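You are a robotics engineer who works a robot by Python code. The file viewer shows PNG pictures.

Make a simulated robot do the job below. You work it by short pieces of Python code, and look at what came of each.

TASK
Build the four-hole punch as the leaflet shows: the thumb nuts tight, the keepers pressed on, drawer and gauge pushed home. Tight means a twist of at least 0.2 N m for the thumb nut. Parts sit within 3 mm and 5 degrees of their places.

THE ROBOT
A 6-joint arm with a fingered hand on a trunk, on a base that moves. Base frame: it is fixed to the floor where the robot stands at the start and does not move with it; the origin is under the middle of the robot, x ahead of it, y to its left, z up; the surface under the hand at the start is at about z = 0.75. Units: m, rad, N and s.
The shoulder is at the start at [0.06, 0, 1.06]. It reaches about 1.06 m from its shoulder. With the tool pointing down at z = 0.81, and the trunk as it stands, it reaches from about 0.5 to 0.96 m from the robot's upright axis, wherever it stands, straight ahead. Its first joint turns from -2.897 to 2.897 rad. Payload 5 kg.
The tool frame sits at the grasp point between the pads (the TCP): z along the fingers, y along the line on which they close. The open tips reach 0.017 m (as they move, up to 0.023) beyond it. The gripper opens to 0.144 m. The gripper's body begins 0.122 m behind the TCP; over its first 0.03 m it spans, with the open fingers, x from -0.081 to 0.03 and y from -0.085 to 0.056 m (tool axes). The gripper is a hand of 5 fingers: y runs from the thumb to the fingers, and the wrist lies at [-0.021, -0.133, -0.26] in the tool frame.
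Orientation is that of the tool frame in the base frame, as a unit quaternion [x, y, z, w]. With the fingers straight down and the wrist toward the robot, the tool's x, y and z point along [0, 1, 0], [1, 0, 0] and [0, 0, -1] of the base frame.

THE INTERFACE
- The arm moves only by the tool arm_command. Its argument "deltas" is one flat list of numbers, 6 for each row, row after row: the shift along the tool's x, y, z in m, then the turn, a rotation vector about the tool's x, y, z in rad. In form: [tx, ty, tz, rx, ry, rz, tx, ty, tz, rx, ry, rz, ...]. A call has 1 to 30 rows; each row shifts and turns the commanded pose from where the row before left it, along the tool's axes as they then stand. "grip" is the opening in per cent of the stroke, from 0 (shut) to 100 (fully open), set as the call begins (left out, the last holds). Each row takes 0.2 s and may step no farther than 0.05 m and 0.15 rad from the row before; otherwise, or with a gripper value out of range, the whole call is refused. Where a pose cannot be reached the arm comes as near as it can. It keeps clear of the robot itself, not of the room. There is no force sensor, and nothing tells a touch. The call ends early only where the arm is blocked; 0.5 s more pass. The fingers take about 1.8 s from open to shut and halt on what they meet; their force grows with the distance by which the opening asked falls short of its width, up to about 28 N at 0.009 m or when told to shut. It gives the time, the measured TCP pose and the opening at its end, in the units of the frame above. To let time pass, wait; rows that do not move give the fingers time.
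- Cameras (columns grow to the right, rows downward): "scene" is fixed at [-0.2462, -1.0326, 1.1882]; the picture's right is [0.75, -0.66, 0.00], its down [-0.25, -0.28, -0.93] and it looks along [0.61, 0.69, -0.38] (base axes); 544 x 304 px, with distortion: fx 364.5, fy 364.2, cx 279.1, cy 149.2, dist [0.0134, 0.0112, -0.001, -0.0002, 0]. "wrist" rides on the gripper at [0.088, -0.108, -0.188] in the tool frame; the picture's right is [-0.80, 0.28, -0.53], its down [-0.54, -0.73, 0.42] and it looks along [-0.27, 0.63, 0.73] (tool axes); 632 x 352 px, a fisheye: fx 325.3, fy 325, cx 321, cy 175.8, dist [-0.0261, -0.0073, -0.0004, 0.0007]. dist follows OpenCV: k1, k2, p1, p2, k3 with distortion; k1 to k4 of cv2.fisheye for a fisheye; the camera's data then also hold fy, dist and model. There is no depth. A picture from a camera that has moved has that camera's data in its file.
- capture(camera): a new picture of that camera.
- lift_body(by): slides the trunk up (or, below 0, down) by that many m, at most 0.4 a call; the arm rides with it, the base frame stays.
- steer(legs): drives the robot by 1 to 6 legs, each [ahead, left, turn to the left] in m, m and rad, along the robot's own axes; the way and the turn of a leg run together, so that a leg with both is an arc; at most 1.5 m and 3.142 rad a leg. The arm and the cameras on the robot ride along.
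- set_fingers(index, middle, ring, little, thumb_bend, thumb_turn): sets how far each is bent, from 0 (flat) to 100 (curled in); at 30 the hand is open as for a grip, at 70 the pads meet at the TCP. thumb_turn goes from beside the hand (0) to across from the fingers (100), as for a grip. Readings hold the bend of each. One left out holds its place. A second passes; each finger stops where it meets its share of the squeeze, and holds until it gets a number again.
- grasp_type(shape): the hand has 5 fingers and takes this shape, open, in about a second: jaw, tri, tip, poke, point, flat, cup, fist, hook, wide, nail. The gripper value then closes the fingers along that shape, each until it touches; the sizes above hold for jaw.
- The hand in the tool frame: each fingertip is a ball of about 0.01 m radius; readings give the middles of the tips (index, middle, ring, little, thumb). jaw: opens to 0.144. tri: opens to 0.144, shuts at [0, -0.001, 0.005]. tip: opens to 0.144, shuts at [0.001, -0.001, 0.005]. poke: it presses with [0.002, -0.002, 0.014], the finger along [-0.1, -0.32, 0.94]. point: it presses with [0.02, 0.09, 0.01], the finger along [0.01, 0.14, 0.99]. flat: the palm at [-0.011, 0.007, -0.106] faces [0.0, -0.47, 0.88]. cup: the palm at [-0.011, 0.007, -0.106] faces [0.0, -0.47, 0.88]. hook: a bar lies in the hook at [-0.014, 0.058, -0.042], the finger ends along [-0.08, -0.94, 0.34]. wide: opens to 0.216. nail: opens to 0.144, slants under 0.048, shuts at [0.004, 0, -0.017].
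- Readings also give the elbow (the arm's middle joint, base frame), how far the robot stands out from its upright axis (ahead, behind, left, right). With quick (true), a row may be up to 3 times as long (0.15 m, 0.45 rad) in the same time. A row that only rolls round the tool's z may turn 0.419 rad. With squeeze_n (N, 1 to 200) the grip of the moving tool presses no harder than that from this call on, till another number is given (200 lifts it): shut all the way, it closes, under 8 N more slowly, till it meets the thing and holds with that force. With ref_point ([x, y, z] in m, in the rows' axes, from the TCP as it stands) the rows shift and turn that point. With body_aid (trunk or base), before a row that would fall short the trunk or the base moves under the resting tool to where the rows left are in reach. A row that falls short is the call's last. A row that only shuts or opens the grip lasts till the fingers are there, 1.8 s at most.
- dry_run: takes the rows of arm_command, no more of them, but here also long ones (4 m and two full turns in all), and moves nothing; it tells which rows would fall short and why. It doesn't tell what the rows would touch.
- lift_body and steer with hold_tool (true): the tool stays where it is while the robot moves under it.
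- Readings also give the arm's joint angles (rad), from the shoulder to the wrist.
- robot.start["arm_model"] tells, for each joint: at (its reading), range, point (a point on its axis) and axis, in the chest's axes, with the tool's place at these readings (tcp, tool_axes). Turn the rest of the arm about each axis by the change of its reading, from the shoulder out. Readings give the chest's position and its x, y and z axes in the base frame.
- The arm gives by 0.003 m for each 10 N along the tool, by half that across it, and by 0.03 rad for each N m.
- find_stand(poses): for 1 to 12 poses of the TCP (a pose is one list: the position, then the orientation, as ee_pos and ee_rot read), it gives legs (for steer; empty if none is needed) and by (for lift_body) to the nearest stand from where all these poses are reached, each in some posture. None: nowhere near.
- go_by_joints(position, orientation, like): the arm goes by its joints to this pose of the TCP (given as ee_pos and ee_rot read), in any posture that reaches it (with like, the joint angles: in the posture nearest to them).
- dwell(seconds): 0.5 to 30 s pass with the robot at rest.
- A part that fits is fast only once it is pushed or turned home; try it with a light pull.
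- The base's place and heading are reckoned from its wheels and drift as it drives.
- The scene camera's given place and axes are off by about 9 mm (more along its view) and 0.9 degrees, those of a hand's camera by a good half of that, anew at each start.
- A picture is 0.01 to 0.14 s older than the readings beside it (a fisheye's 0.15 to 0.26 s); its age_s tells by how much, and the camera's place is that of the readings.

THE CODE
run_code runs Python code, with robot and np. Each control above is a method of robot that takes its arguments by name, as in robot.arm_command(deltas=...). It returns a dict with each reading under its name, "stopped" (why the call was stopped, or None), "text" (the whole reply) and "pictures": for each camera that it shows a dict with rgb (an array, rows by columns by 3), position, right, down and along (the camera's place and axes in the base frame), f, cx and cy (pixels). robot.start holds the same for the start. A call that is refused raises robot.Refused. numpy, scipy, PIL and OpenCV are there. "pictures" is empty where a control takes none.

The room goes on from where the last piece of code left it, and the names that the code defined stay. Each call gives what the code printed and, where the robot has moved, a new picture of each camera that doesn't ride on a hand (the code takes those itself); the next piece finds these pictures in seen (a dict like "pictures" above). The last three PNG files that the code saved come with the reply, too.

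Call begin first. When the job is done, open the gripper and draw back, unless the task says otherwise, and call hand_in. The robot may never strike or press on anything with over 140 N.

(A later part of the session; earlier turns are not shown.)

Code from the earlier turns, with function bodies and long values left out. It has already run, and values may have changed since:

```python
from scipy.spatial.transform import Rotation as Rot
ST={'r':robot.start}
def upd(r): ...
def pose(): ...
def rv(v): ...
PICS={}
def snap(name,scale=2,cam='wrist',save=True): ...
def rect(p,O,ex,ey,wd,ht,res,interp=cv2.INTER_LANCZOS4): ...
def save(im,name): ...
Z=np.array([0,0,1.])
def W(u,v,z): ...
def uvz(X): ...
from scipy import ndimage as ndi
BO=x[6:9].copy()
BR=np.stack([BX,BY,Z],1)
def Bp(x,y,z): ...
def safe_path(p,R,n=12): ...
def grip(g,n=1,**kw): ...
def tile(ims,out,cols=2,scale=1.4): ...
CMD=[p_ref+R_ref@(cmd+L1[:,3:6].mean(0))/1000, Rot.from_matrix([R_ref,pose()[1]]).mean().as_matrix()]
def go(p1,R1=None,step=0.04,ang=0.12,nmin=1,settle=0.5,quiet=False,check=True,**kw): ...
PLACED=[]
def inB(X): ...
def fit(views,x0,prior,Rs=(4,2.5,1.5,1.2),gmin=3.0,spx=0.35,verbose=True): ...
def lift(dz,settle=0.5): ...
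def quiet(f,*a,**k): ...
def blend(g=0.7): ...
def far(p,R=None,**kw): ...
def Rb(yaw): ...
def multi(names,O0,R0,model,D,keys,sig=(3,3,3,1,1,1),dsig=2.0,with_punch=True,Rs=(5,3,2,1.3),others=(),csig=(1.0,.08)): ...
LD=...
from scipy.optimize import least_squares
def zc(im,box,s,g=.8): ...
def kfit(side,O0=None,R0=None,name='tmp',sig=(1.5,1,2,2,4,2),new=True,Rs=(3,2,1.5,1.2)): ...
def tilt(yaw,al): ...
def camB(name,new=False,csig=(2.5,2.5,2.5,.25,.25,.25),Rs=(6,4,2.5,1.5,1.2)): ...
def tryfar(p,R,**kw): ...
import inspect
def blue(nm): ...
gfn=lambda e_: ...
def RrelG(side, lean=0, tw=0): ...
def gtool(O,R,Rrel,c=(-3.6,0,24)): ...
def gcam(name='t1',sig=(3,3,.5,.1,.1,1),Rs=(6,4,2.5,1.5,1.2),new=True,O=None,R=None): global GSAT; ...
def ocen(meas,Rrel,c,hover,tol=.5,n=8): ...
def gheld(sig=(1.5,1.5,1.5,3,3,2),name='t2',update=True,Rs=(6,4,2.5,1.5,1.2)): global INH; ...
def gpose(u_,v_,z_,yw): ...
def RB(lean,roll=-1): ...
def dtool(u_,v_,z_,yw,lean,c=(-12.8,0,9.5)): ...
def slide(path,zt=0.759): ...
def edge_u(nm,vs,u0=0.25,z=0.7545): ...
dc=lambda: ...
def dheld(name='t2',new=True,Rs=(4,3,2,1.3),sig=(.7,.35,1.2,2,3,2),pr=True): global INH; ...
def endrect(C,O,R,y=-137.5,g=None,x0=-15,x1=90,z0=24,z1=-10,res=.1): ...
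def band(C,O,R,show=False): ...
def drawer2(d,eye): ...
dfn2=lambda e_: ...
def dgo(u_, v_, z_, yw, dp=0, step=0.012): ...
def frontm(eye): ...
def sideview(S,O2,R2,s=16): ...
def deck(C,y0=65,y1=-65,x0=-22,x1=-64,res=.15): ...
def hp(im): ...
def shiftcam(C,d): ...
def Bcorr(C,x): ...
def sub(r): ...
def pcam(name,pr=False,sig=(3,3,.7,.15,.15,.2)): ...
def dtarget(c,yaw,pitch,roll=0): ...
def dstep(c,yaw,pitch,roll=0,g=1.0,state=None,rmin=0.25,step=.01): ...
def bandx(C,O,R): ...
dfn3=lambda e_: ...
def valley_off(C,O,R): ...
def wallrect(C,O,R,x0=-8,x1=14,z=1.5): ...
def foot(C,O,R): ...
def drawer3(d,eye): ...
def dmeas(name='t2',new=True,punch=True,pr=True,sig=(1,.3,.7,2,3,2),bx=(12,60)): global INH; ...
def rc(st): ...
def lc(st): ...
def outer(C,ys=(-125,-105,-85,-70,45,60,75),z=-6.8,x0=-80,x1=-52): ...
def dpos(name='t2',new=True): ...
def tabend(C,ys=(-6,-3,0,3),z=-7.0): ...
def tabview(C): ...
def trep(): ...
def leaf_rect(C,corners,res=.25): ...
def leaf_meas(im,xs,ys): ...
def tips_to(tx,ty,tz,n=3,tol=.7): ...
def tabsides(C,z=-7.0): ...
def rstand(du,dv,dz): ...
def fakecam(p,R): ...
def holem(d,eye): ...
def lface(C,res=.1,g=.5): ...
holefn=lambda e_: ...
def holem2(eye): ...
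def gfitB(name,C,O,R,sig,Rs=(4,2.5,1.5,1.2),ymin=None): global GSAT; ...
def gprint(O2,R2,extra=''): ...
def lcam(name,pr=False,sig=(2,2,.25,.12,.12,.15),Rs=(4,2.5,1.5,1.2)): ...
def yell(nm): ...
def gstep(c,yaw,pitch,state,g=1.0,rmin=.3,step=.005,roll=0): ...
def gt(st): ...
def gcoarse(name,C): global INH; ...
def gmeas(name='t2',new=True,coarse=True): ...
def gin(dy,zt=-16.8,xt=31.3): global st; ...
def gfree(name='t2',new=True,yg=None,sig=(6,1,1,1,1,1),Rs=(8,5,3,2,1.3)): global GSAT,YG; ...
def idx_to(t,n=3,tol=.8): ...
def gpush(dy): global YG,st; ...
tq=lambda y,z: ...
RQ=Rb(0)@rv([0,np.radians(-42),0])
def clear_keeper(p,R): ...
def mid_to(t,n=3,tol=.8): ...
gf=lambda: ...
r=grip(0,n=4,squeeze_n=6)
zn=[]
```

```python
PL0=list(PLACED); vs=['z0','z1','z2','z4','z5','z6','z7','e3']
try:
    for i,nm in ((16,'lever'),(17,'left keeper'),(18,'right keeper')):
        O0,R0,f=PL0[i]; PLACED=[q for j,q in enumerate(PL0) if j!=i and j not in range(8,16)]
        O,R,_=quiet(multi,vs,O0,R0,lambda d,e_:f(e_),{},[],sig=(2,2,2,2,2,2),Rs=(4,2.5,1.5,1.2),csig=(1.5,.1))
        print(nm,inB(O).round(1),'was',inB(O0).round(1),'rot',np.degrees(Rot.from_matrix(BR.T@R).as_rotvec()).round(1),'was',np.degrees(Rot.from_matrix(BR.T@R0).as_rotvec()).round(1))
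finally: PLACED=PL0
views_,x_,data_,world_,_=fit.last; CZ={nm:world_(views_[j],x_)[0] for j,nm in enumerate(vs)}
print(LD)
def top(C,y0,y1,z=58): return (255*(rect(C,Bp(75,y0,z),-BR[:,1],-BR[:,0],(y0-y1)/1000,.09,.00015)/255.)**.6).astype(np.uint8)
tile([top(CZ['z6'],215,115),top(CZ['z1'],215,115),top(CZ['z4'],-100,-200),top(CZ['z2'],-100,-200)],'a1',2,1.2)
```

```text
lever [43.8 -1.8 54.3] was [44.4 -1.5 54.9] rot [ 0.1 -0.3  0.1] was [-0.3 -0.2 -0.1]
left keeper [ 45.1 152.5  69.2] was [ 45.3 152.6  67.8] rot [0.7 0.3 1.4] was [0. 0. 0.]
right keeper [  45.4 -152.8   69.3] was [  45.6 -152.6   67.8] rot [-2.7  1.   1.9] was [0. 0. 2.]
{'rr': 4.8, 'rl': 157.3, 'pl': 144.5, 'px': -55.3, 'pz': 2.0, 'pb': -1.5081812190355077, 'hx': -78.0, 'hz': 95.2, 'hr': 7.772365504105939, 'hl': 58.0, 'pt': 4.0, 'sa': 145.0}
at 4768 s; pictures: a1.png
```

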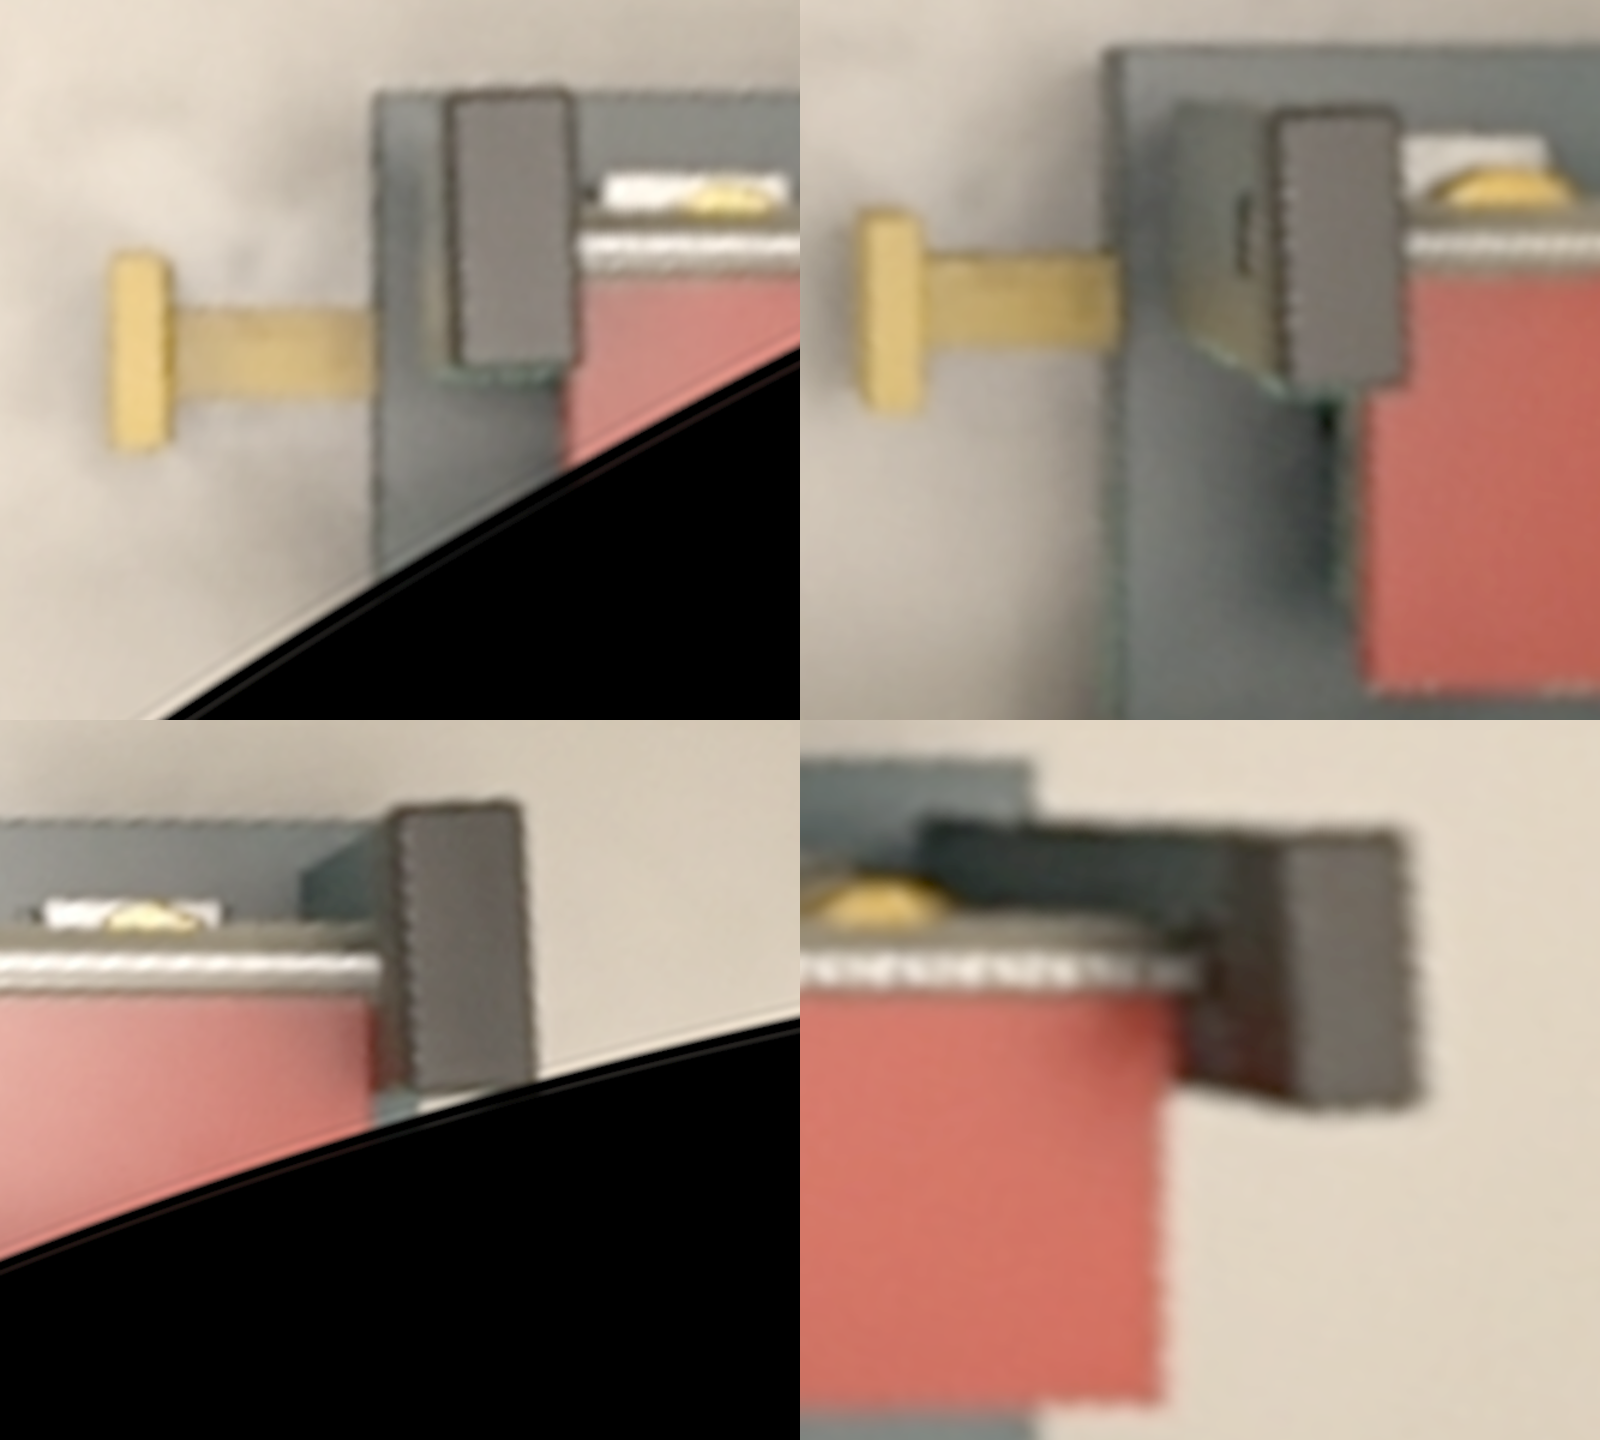

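```python
S0=snap('s9',cam='scene',save=False)
def shift_est(a,b,box):
    A=a[box[1]:box[3],box[0]:box[2]].astype(np.float32).mean(2); best=None
    def res(x):
        yy,xx=np.mgrid[box[1]:box[3],box[0]:box[2]]; B=ndi.map_coordinates(b.astype(np.float32).mean(2),[yy+x[1],xx+x[0]],order=3); return (A*x[2]+x[3]-B).ravel()
    s_=least_squares(res,[0,0,1,0],diff_step=None); return s_.x[:2].round(2),np.sqrt(np.mean(s_.fun**2)).round(1)
for ref in ('sk3','s'):
    a=PICS[ref]['rgb']; print(ref,PICS[ref]['rd']['t'],'right keeper',shift_est(a,S0['rgb'],(226,121,241,130)),'left keeper',shift_est(a,S0['rgb'],(212,95,226,103)),'base corner',shift_est(a,S0['rgb'],(232,148,246,162)))
tile([zc(PICS[n]['rgb'],(200,90,250,145),12,.6) for n in ('sk3','s','s9')],'a1',3,1)
try:
    for vs2 in (['e1','e2','e3','e4'],['z0'],['z1','z2'],['z4','z5','z6','z7'],['f0','f2','f3'],['g3','g4','g0']):
        out=[]
        for i in (17,18):
            O0,R0,f=PL0[i]; PLACED=[q for j,q in enumerate(PL0) if j!=i and j not in range(8,16)]
            O,R,_=quiet(multi,vs2,O0,R0,lambda d,e_:f(e_),{},[],sig=(.3,.3,2,.5,.5,2),Rs=(6,4,2.5,1.5,1.2),csig=(2,.1)); out.append(inB(O).round(1))
        print(vs2,out)
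finally: PLACED=PL0
```

```text
sk3 4002.4 right keeper (array([ 0.09, -0.06]), np.float64(17.0)) left keeper (array([-0.21, -0.12]), np.float64(42.9)) base corner (array([ 0.  , -0.11]), np.float64(7.0))
s 4456.7 right keeper (array([0., 0.]), np.float64(2.5)) left keeper (array([ 0.01, -0.  ]), np.float64(1.6)) base corner (array([ 0.  , -0.04]), np.float64(2.2))
['e1', 'e2', 'e3', 'e4'] [array([ 45.2, 152.8,  69.2]), array([  45.1, -152.6,   69.8])]
['z0'] [array([ 45.1, 152.7,  69.1]), array([  45.2, -152.6,   66.1])]
['z1', 'z2'] [array([ 45.4, 152.9,  70. ]), array([  45.6, -152.6,   69.1])]
['z4', 'z5', 'z6', 'z7'] [array([ 45.2, 152.4,  69. ]), array([  45.5, -152.7,   66.6])]
['f0', 'f2', 'f3'] [array([ 45.7, 152.4,  69.4]), array([  45.6, -152.6,   67.8])]
['g3', 'g4', 'g0'] [array([ 45.3, 152.6,  67.8]), array([  45.3, -152.4,   68.5])]
at 4768 s; pictures: a1.png
```

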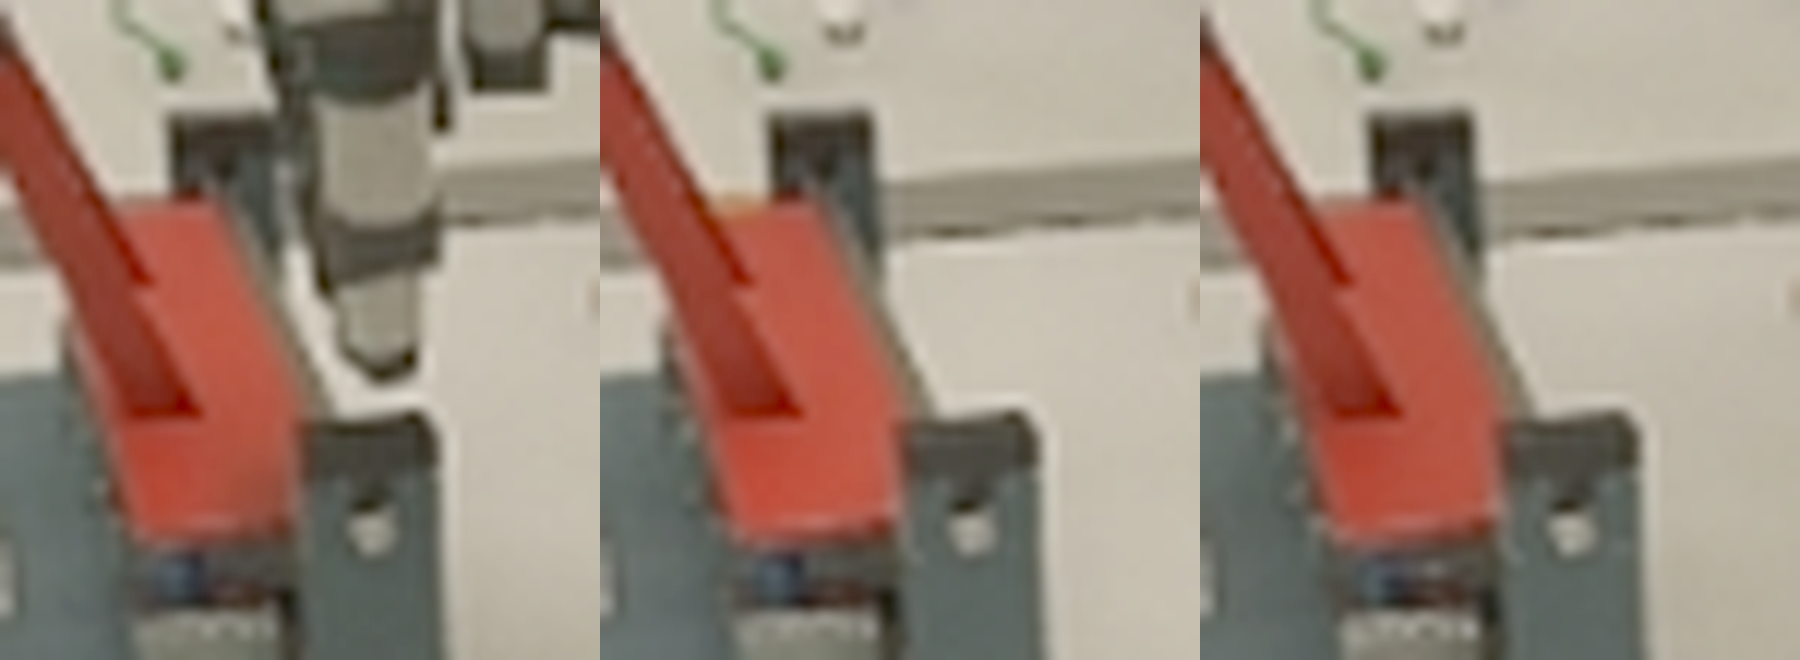

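```python
far(Bp(60,40,260),Rb(0),quiet=True); far(Bp(-40,60,270),Rb(-60),quiet=True)
for P_,R_ in ((Bp(-110,-20,215),Rb(-90)),):
    print(safe_path(P_,R_,10)); 
    if tryfar(P_,R_): snap('z8')
C=camB('z8'); print('tab end',tabend(C,(-6,-3,0,3,6)).round(1),'sides',tabsides(C))
im=(255*(rect(C,Bp(85,225,0),-BR[:,1],-BR[:,0],.405,.185,.00025)/255.)**.7).astype(np.uint8); save(im,'a1')
```

```text
(np.float64(0.0), np.float64(1.52), np.float64(0.04), array([ 0.047, -0.409,  0.   ,  2.225, -1.155,  1.645,  1.226]))
tab end [-80.6 -80.7 -80.7 -80.7 -80.6] sides (np.float64(12.4), np.float64(-10.6))
at 4776 s; pictures: scene, z8.png, a1.png
```

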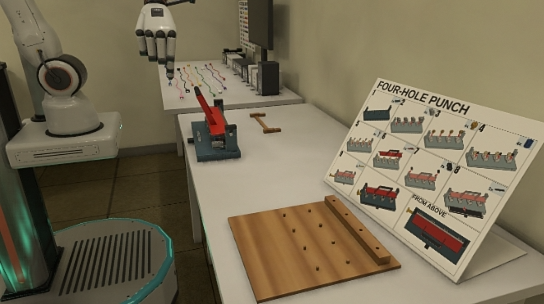

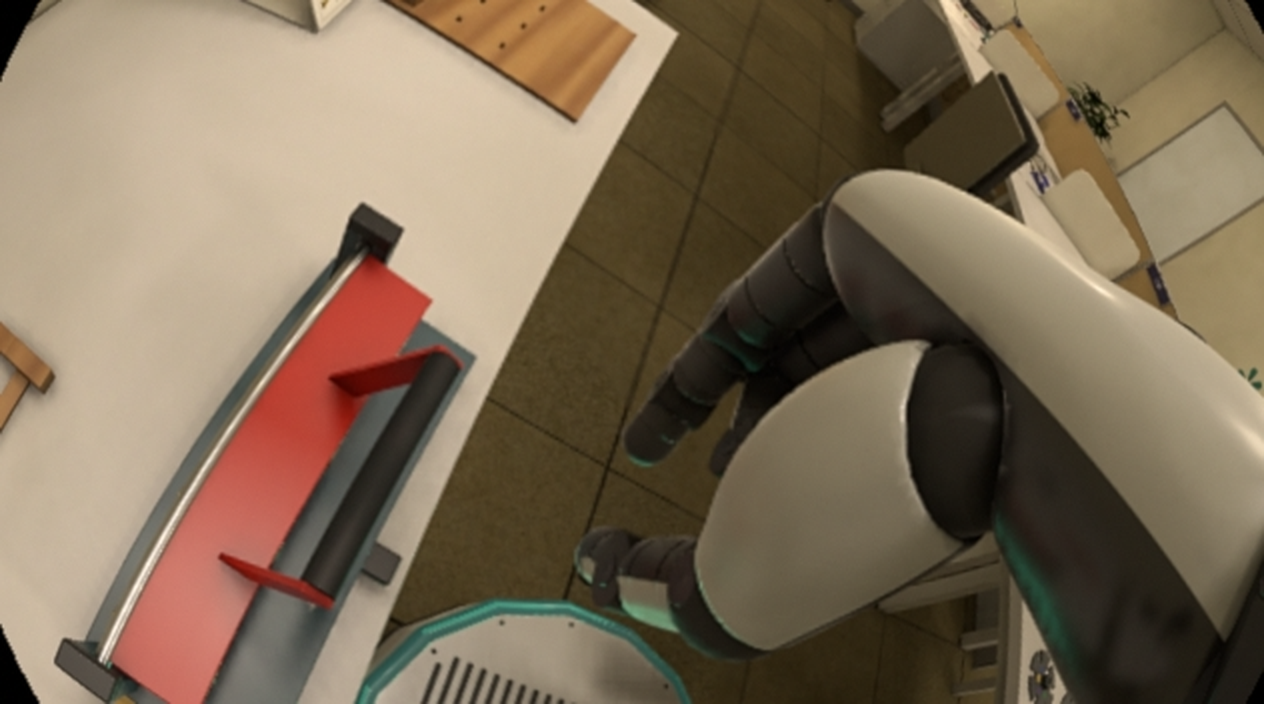

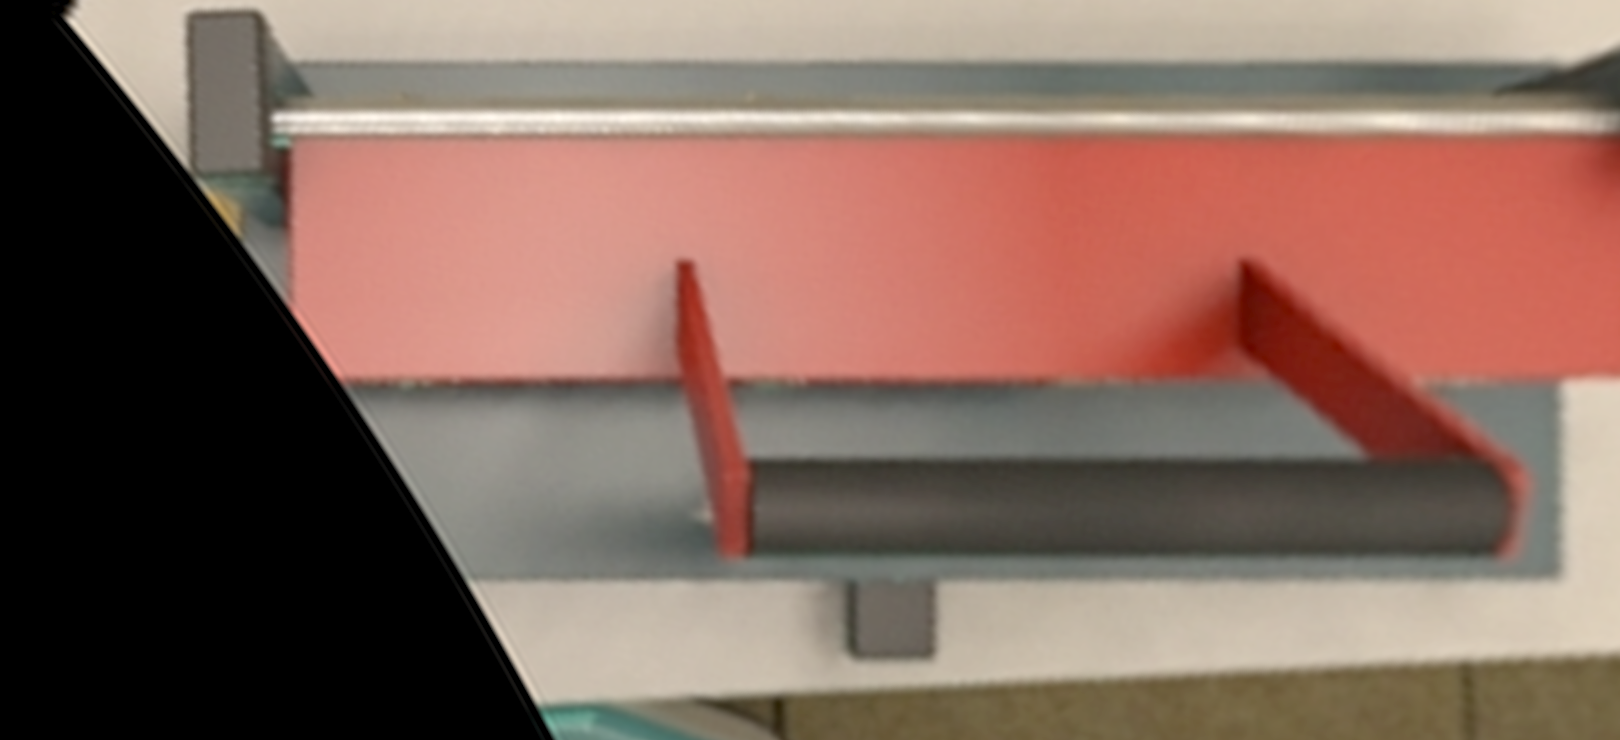

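```python
far(Bp(-120,0,330),Rb(-70),quiet=True); far(W(0.30,0.42,1.18),tilt(-30,0),quiet=True)
r=upd(robot.grasp_type(shape='jaw')); r=grip(100,n=3,squeeze_n=200); upd(robot.dwell(seconds=2)); print(r['gripper_width'],uvz(pose()[0]))
S1=snap('s10',cam='scene',save=False); print(shift_est(PICS['s']['rgb'],S1['rgb'],(226,121,241,130)),shift_est(PICS['s']['rgb'],S1['rgb'],(212,95,226,103)))
save(zc(S1['rgb'],(175,75,295,175),9,.7),'a1')
```

```text
!! t: 4776.9
ee_pos: [0.2528, 0.0206, 1.0713]
ee_rot: [0.994, -0.114, 0.002, -0.001]
gripper_width: 0.0301
shape: tip
bend: [61.0, 93.0, 95.0, 96.0, 62.0, 100.0]
fingertips: [[-0.0001, 0.0243, 0.0061], [-0.0119, -0.0057, -0.0675], [-0.0356, -0.0102, -0.0774], [-0.0516, -0.0111, -0.0865], [0.0004, -0.0262, 0.0039]]
joint angles: [0.03, -0.539, 0.0, 2.121, -1.154, 1.712, 0.873]
elbow: [-0.1074, 0.3333, 1.298]
out of reach, approached as far as the arm can: row 3 (row 3: the arm would meet the robot's body; short by 0.033 m and 0.105 rad)
joints allow a turn about the tool's z of: [1.396, 0.0]
trunk travel left (down, up): [-0.386, 0.204]
robot x, y, heading: [-0.0293, 0.292, -0.427]
stands out: [0.448, 0.319, 0.319, 0.319]
chest position: [-0.0289, 0.2941, 0.9732]
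chest axes: [[0.9112, -0.412, 0.0001], [0.412, 0.9112, -0.0003], [0.0, 0.0003, 1.0]]
Traceback (most recent call last):
  File "code460", line 1, in <module>
    far(Bp(-120,0,330),Rb(-70),quiet=True); far(W(0.30,0.42,1.18),tilt(-30,0),quiet=True)
    ~~~^^^^^^^^^^^^^^^^^^^^^^^^^^^^^^^^^^^
  File "code51", line 4, in far
    def far(p,R=None,**kw): r=go(p,R,**kw); blend(); return r
                              ~~^^^^^^^^^^
  File "code34", line 16, in go
    if bad: print('!!',txt); sync(); raise RuntimeError('move stopped')
                                     ^^^^^^^^^^^^^^^^^^^^^^^^^^^^^^^^^^
RuntimeError: move stopped
at 4777 s; pictures: scene
```

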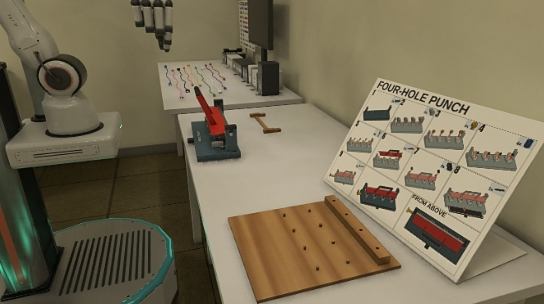

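```python
lift(0.10); print(uvz(CMD[0])); far(W(0.42,0.20,1.17),tilt(-70,0),quiet=True); far(W(0.42,0.42,1.17),tilt(-30,0),quiet=True)
r=upd(robot.grasp_type(shape='jaw')); r=grip(100,n=3,squeeze_n=200); upd(robot.dwell(seconds=2)); print(ST['r']['gripper_width'],uvz(pose()[0]))
S1=snap('s10',cam='scene',save=False); print(shift_est(PICS['s']['rgb'],S1['rgb'],(226,121,241,130)),shift_est(PICS['s']['rgb'],S1['rgb'],(212,95,226,103)))
save(zc(S1['rgb'],(175,75,295,175),9,.7),'a1')
```

```text
[0.224 0.12  1.171]
0.1416 [0.421 0.42  1.168]
(array([ 0., -0.]), np.float64(3.5)) (array([ 0.01, -0.  ]), np.float64(1.4))
at 4789 s; pictures: scene, a1.png
```

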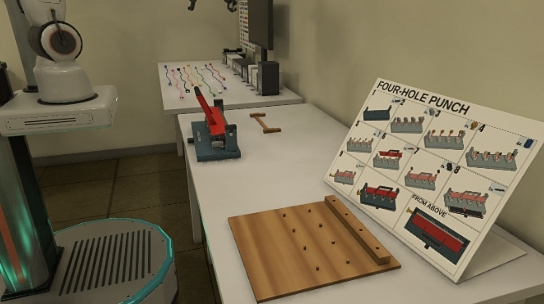

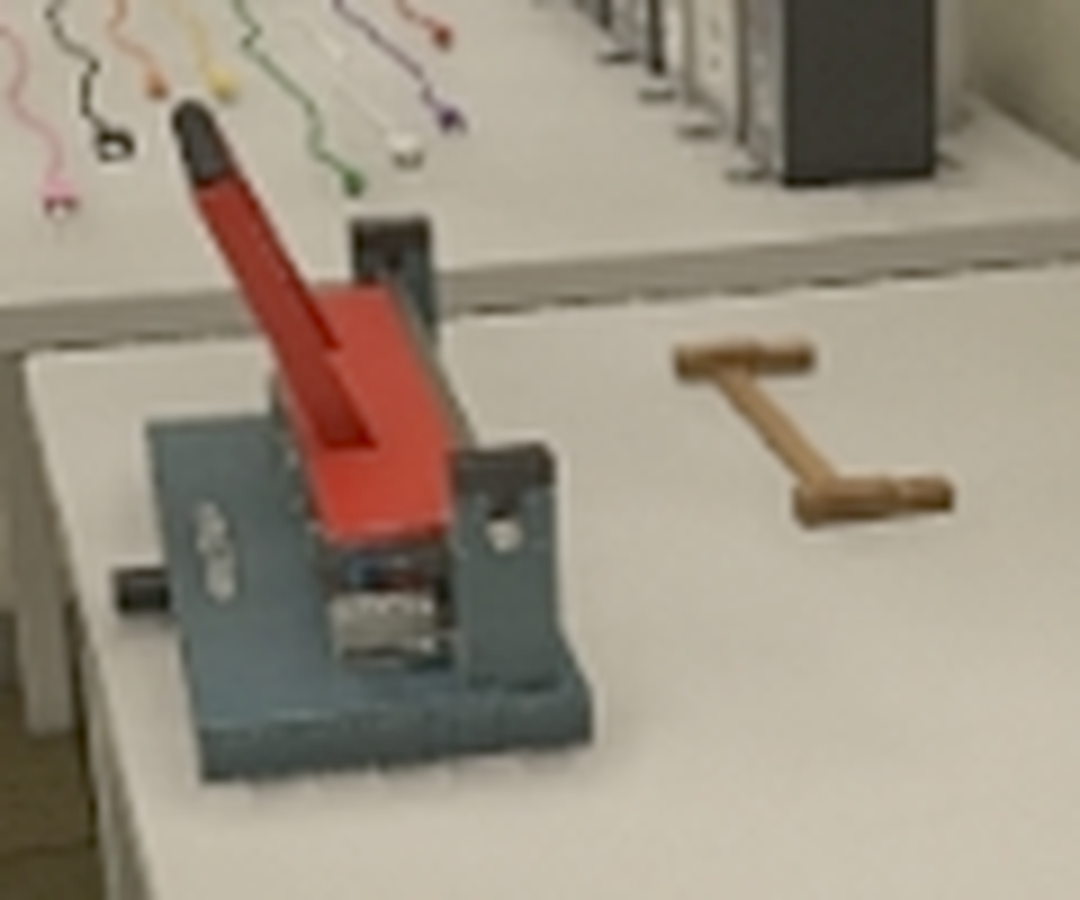

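Request:
hand_in()

```text
Handed in.
```

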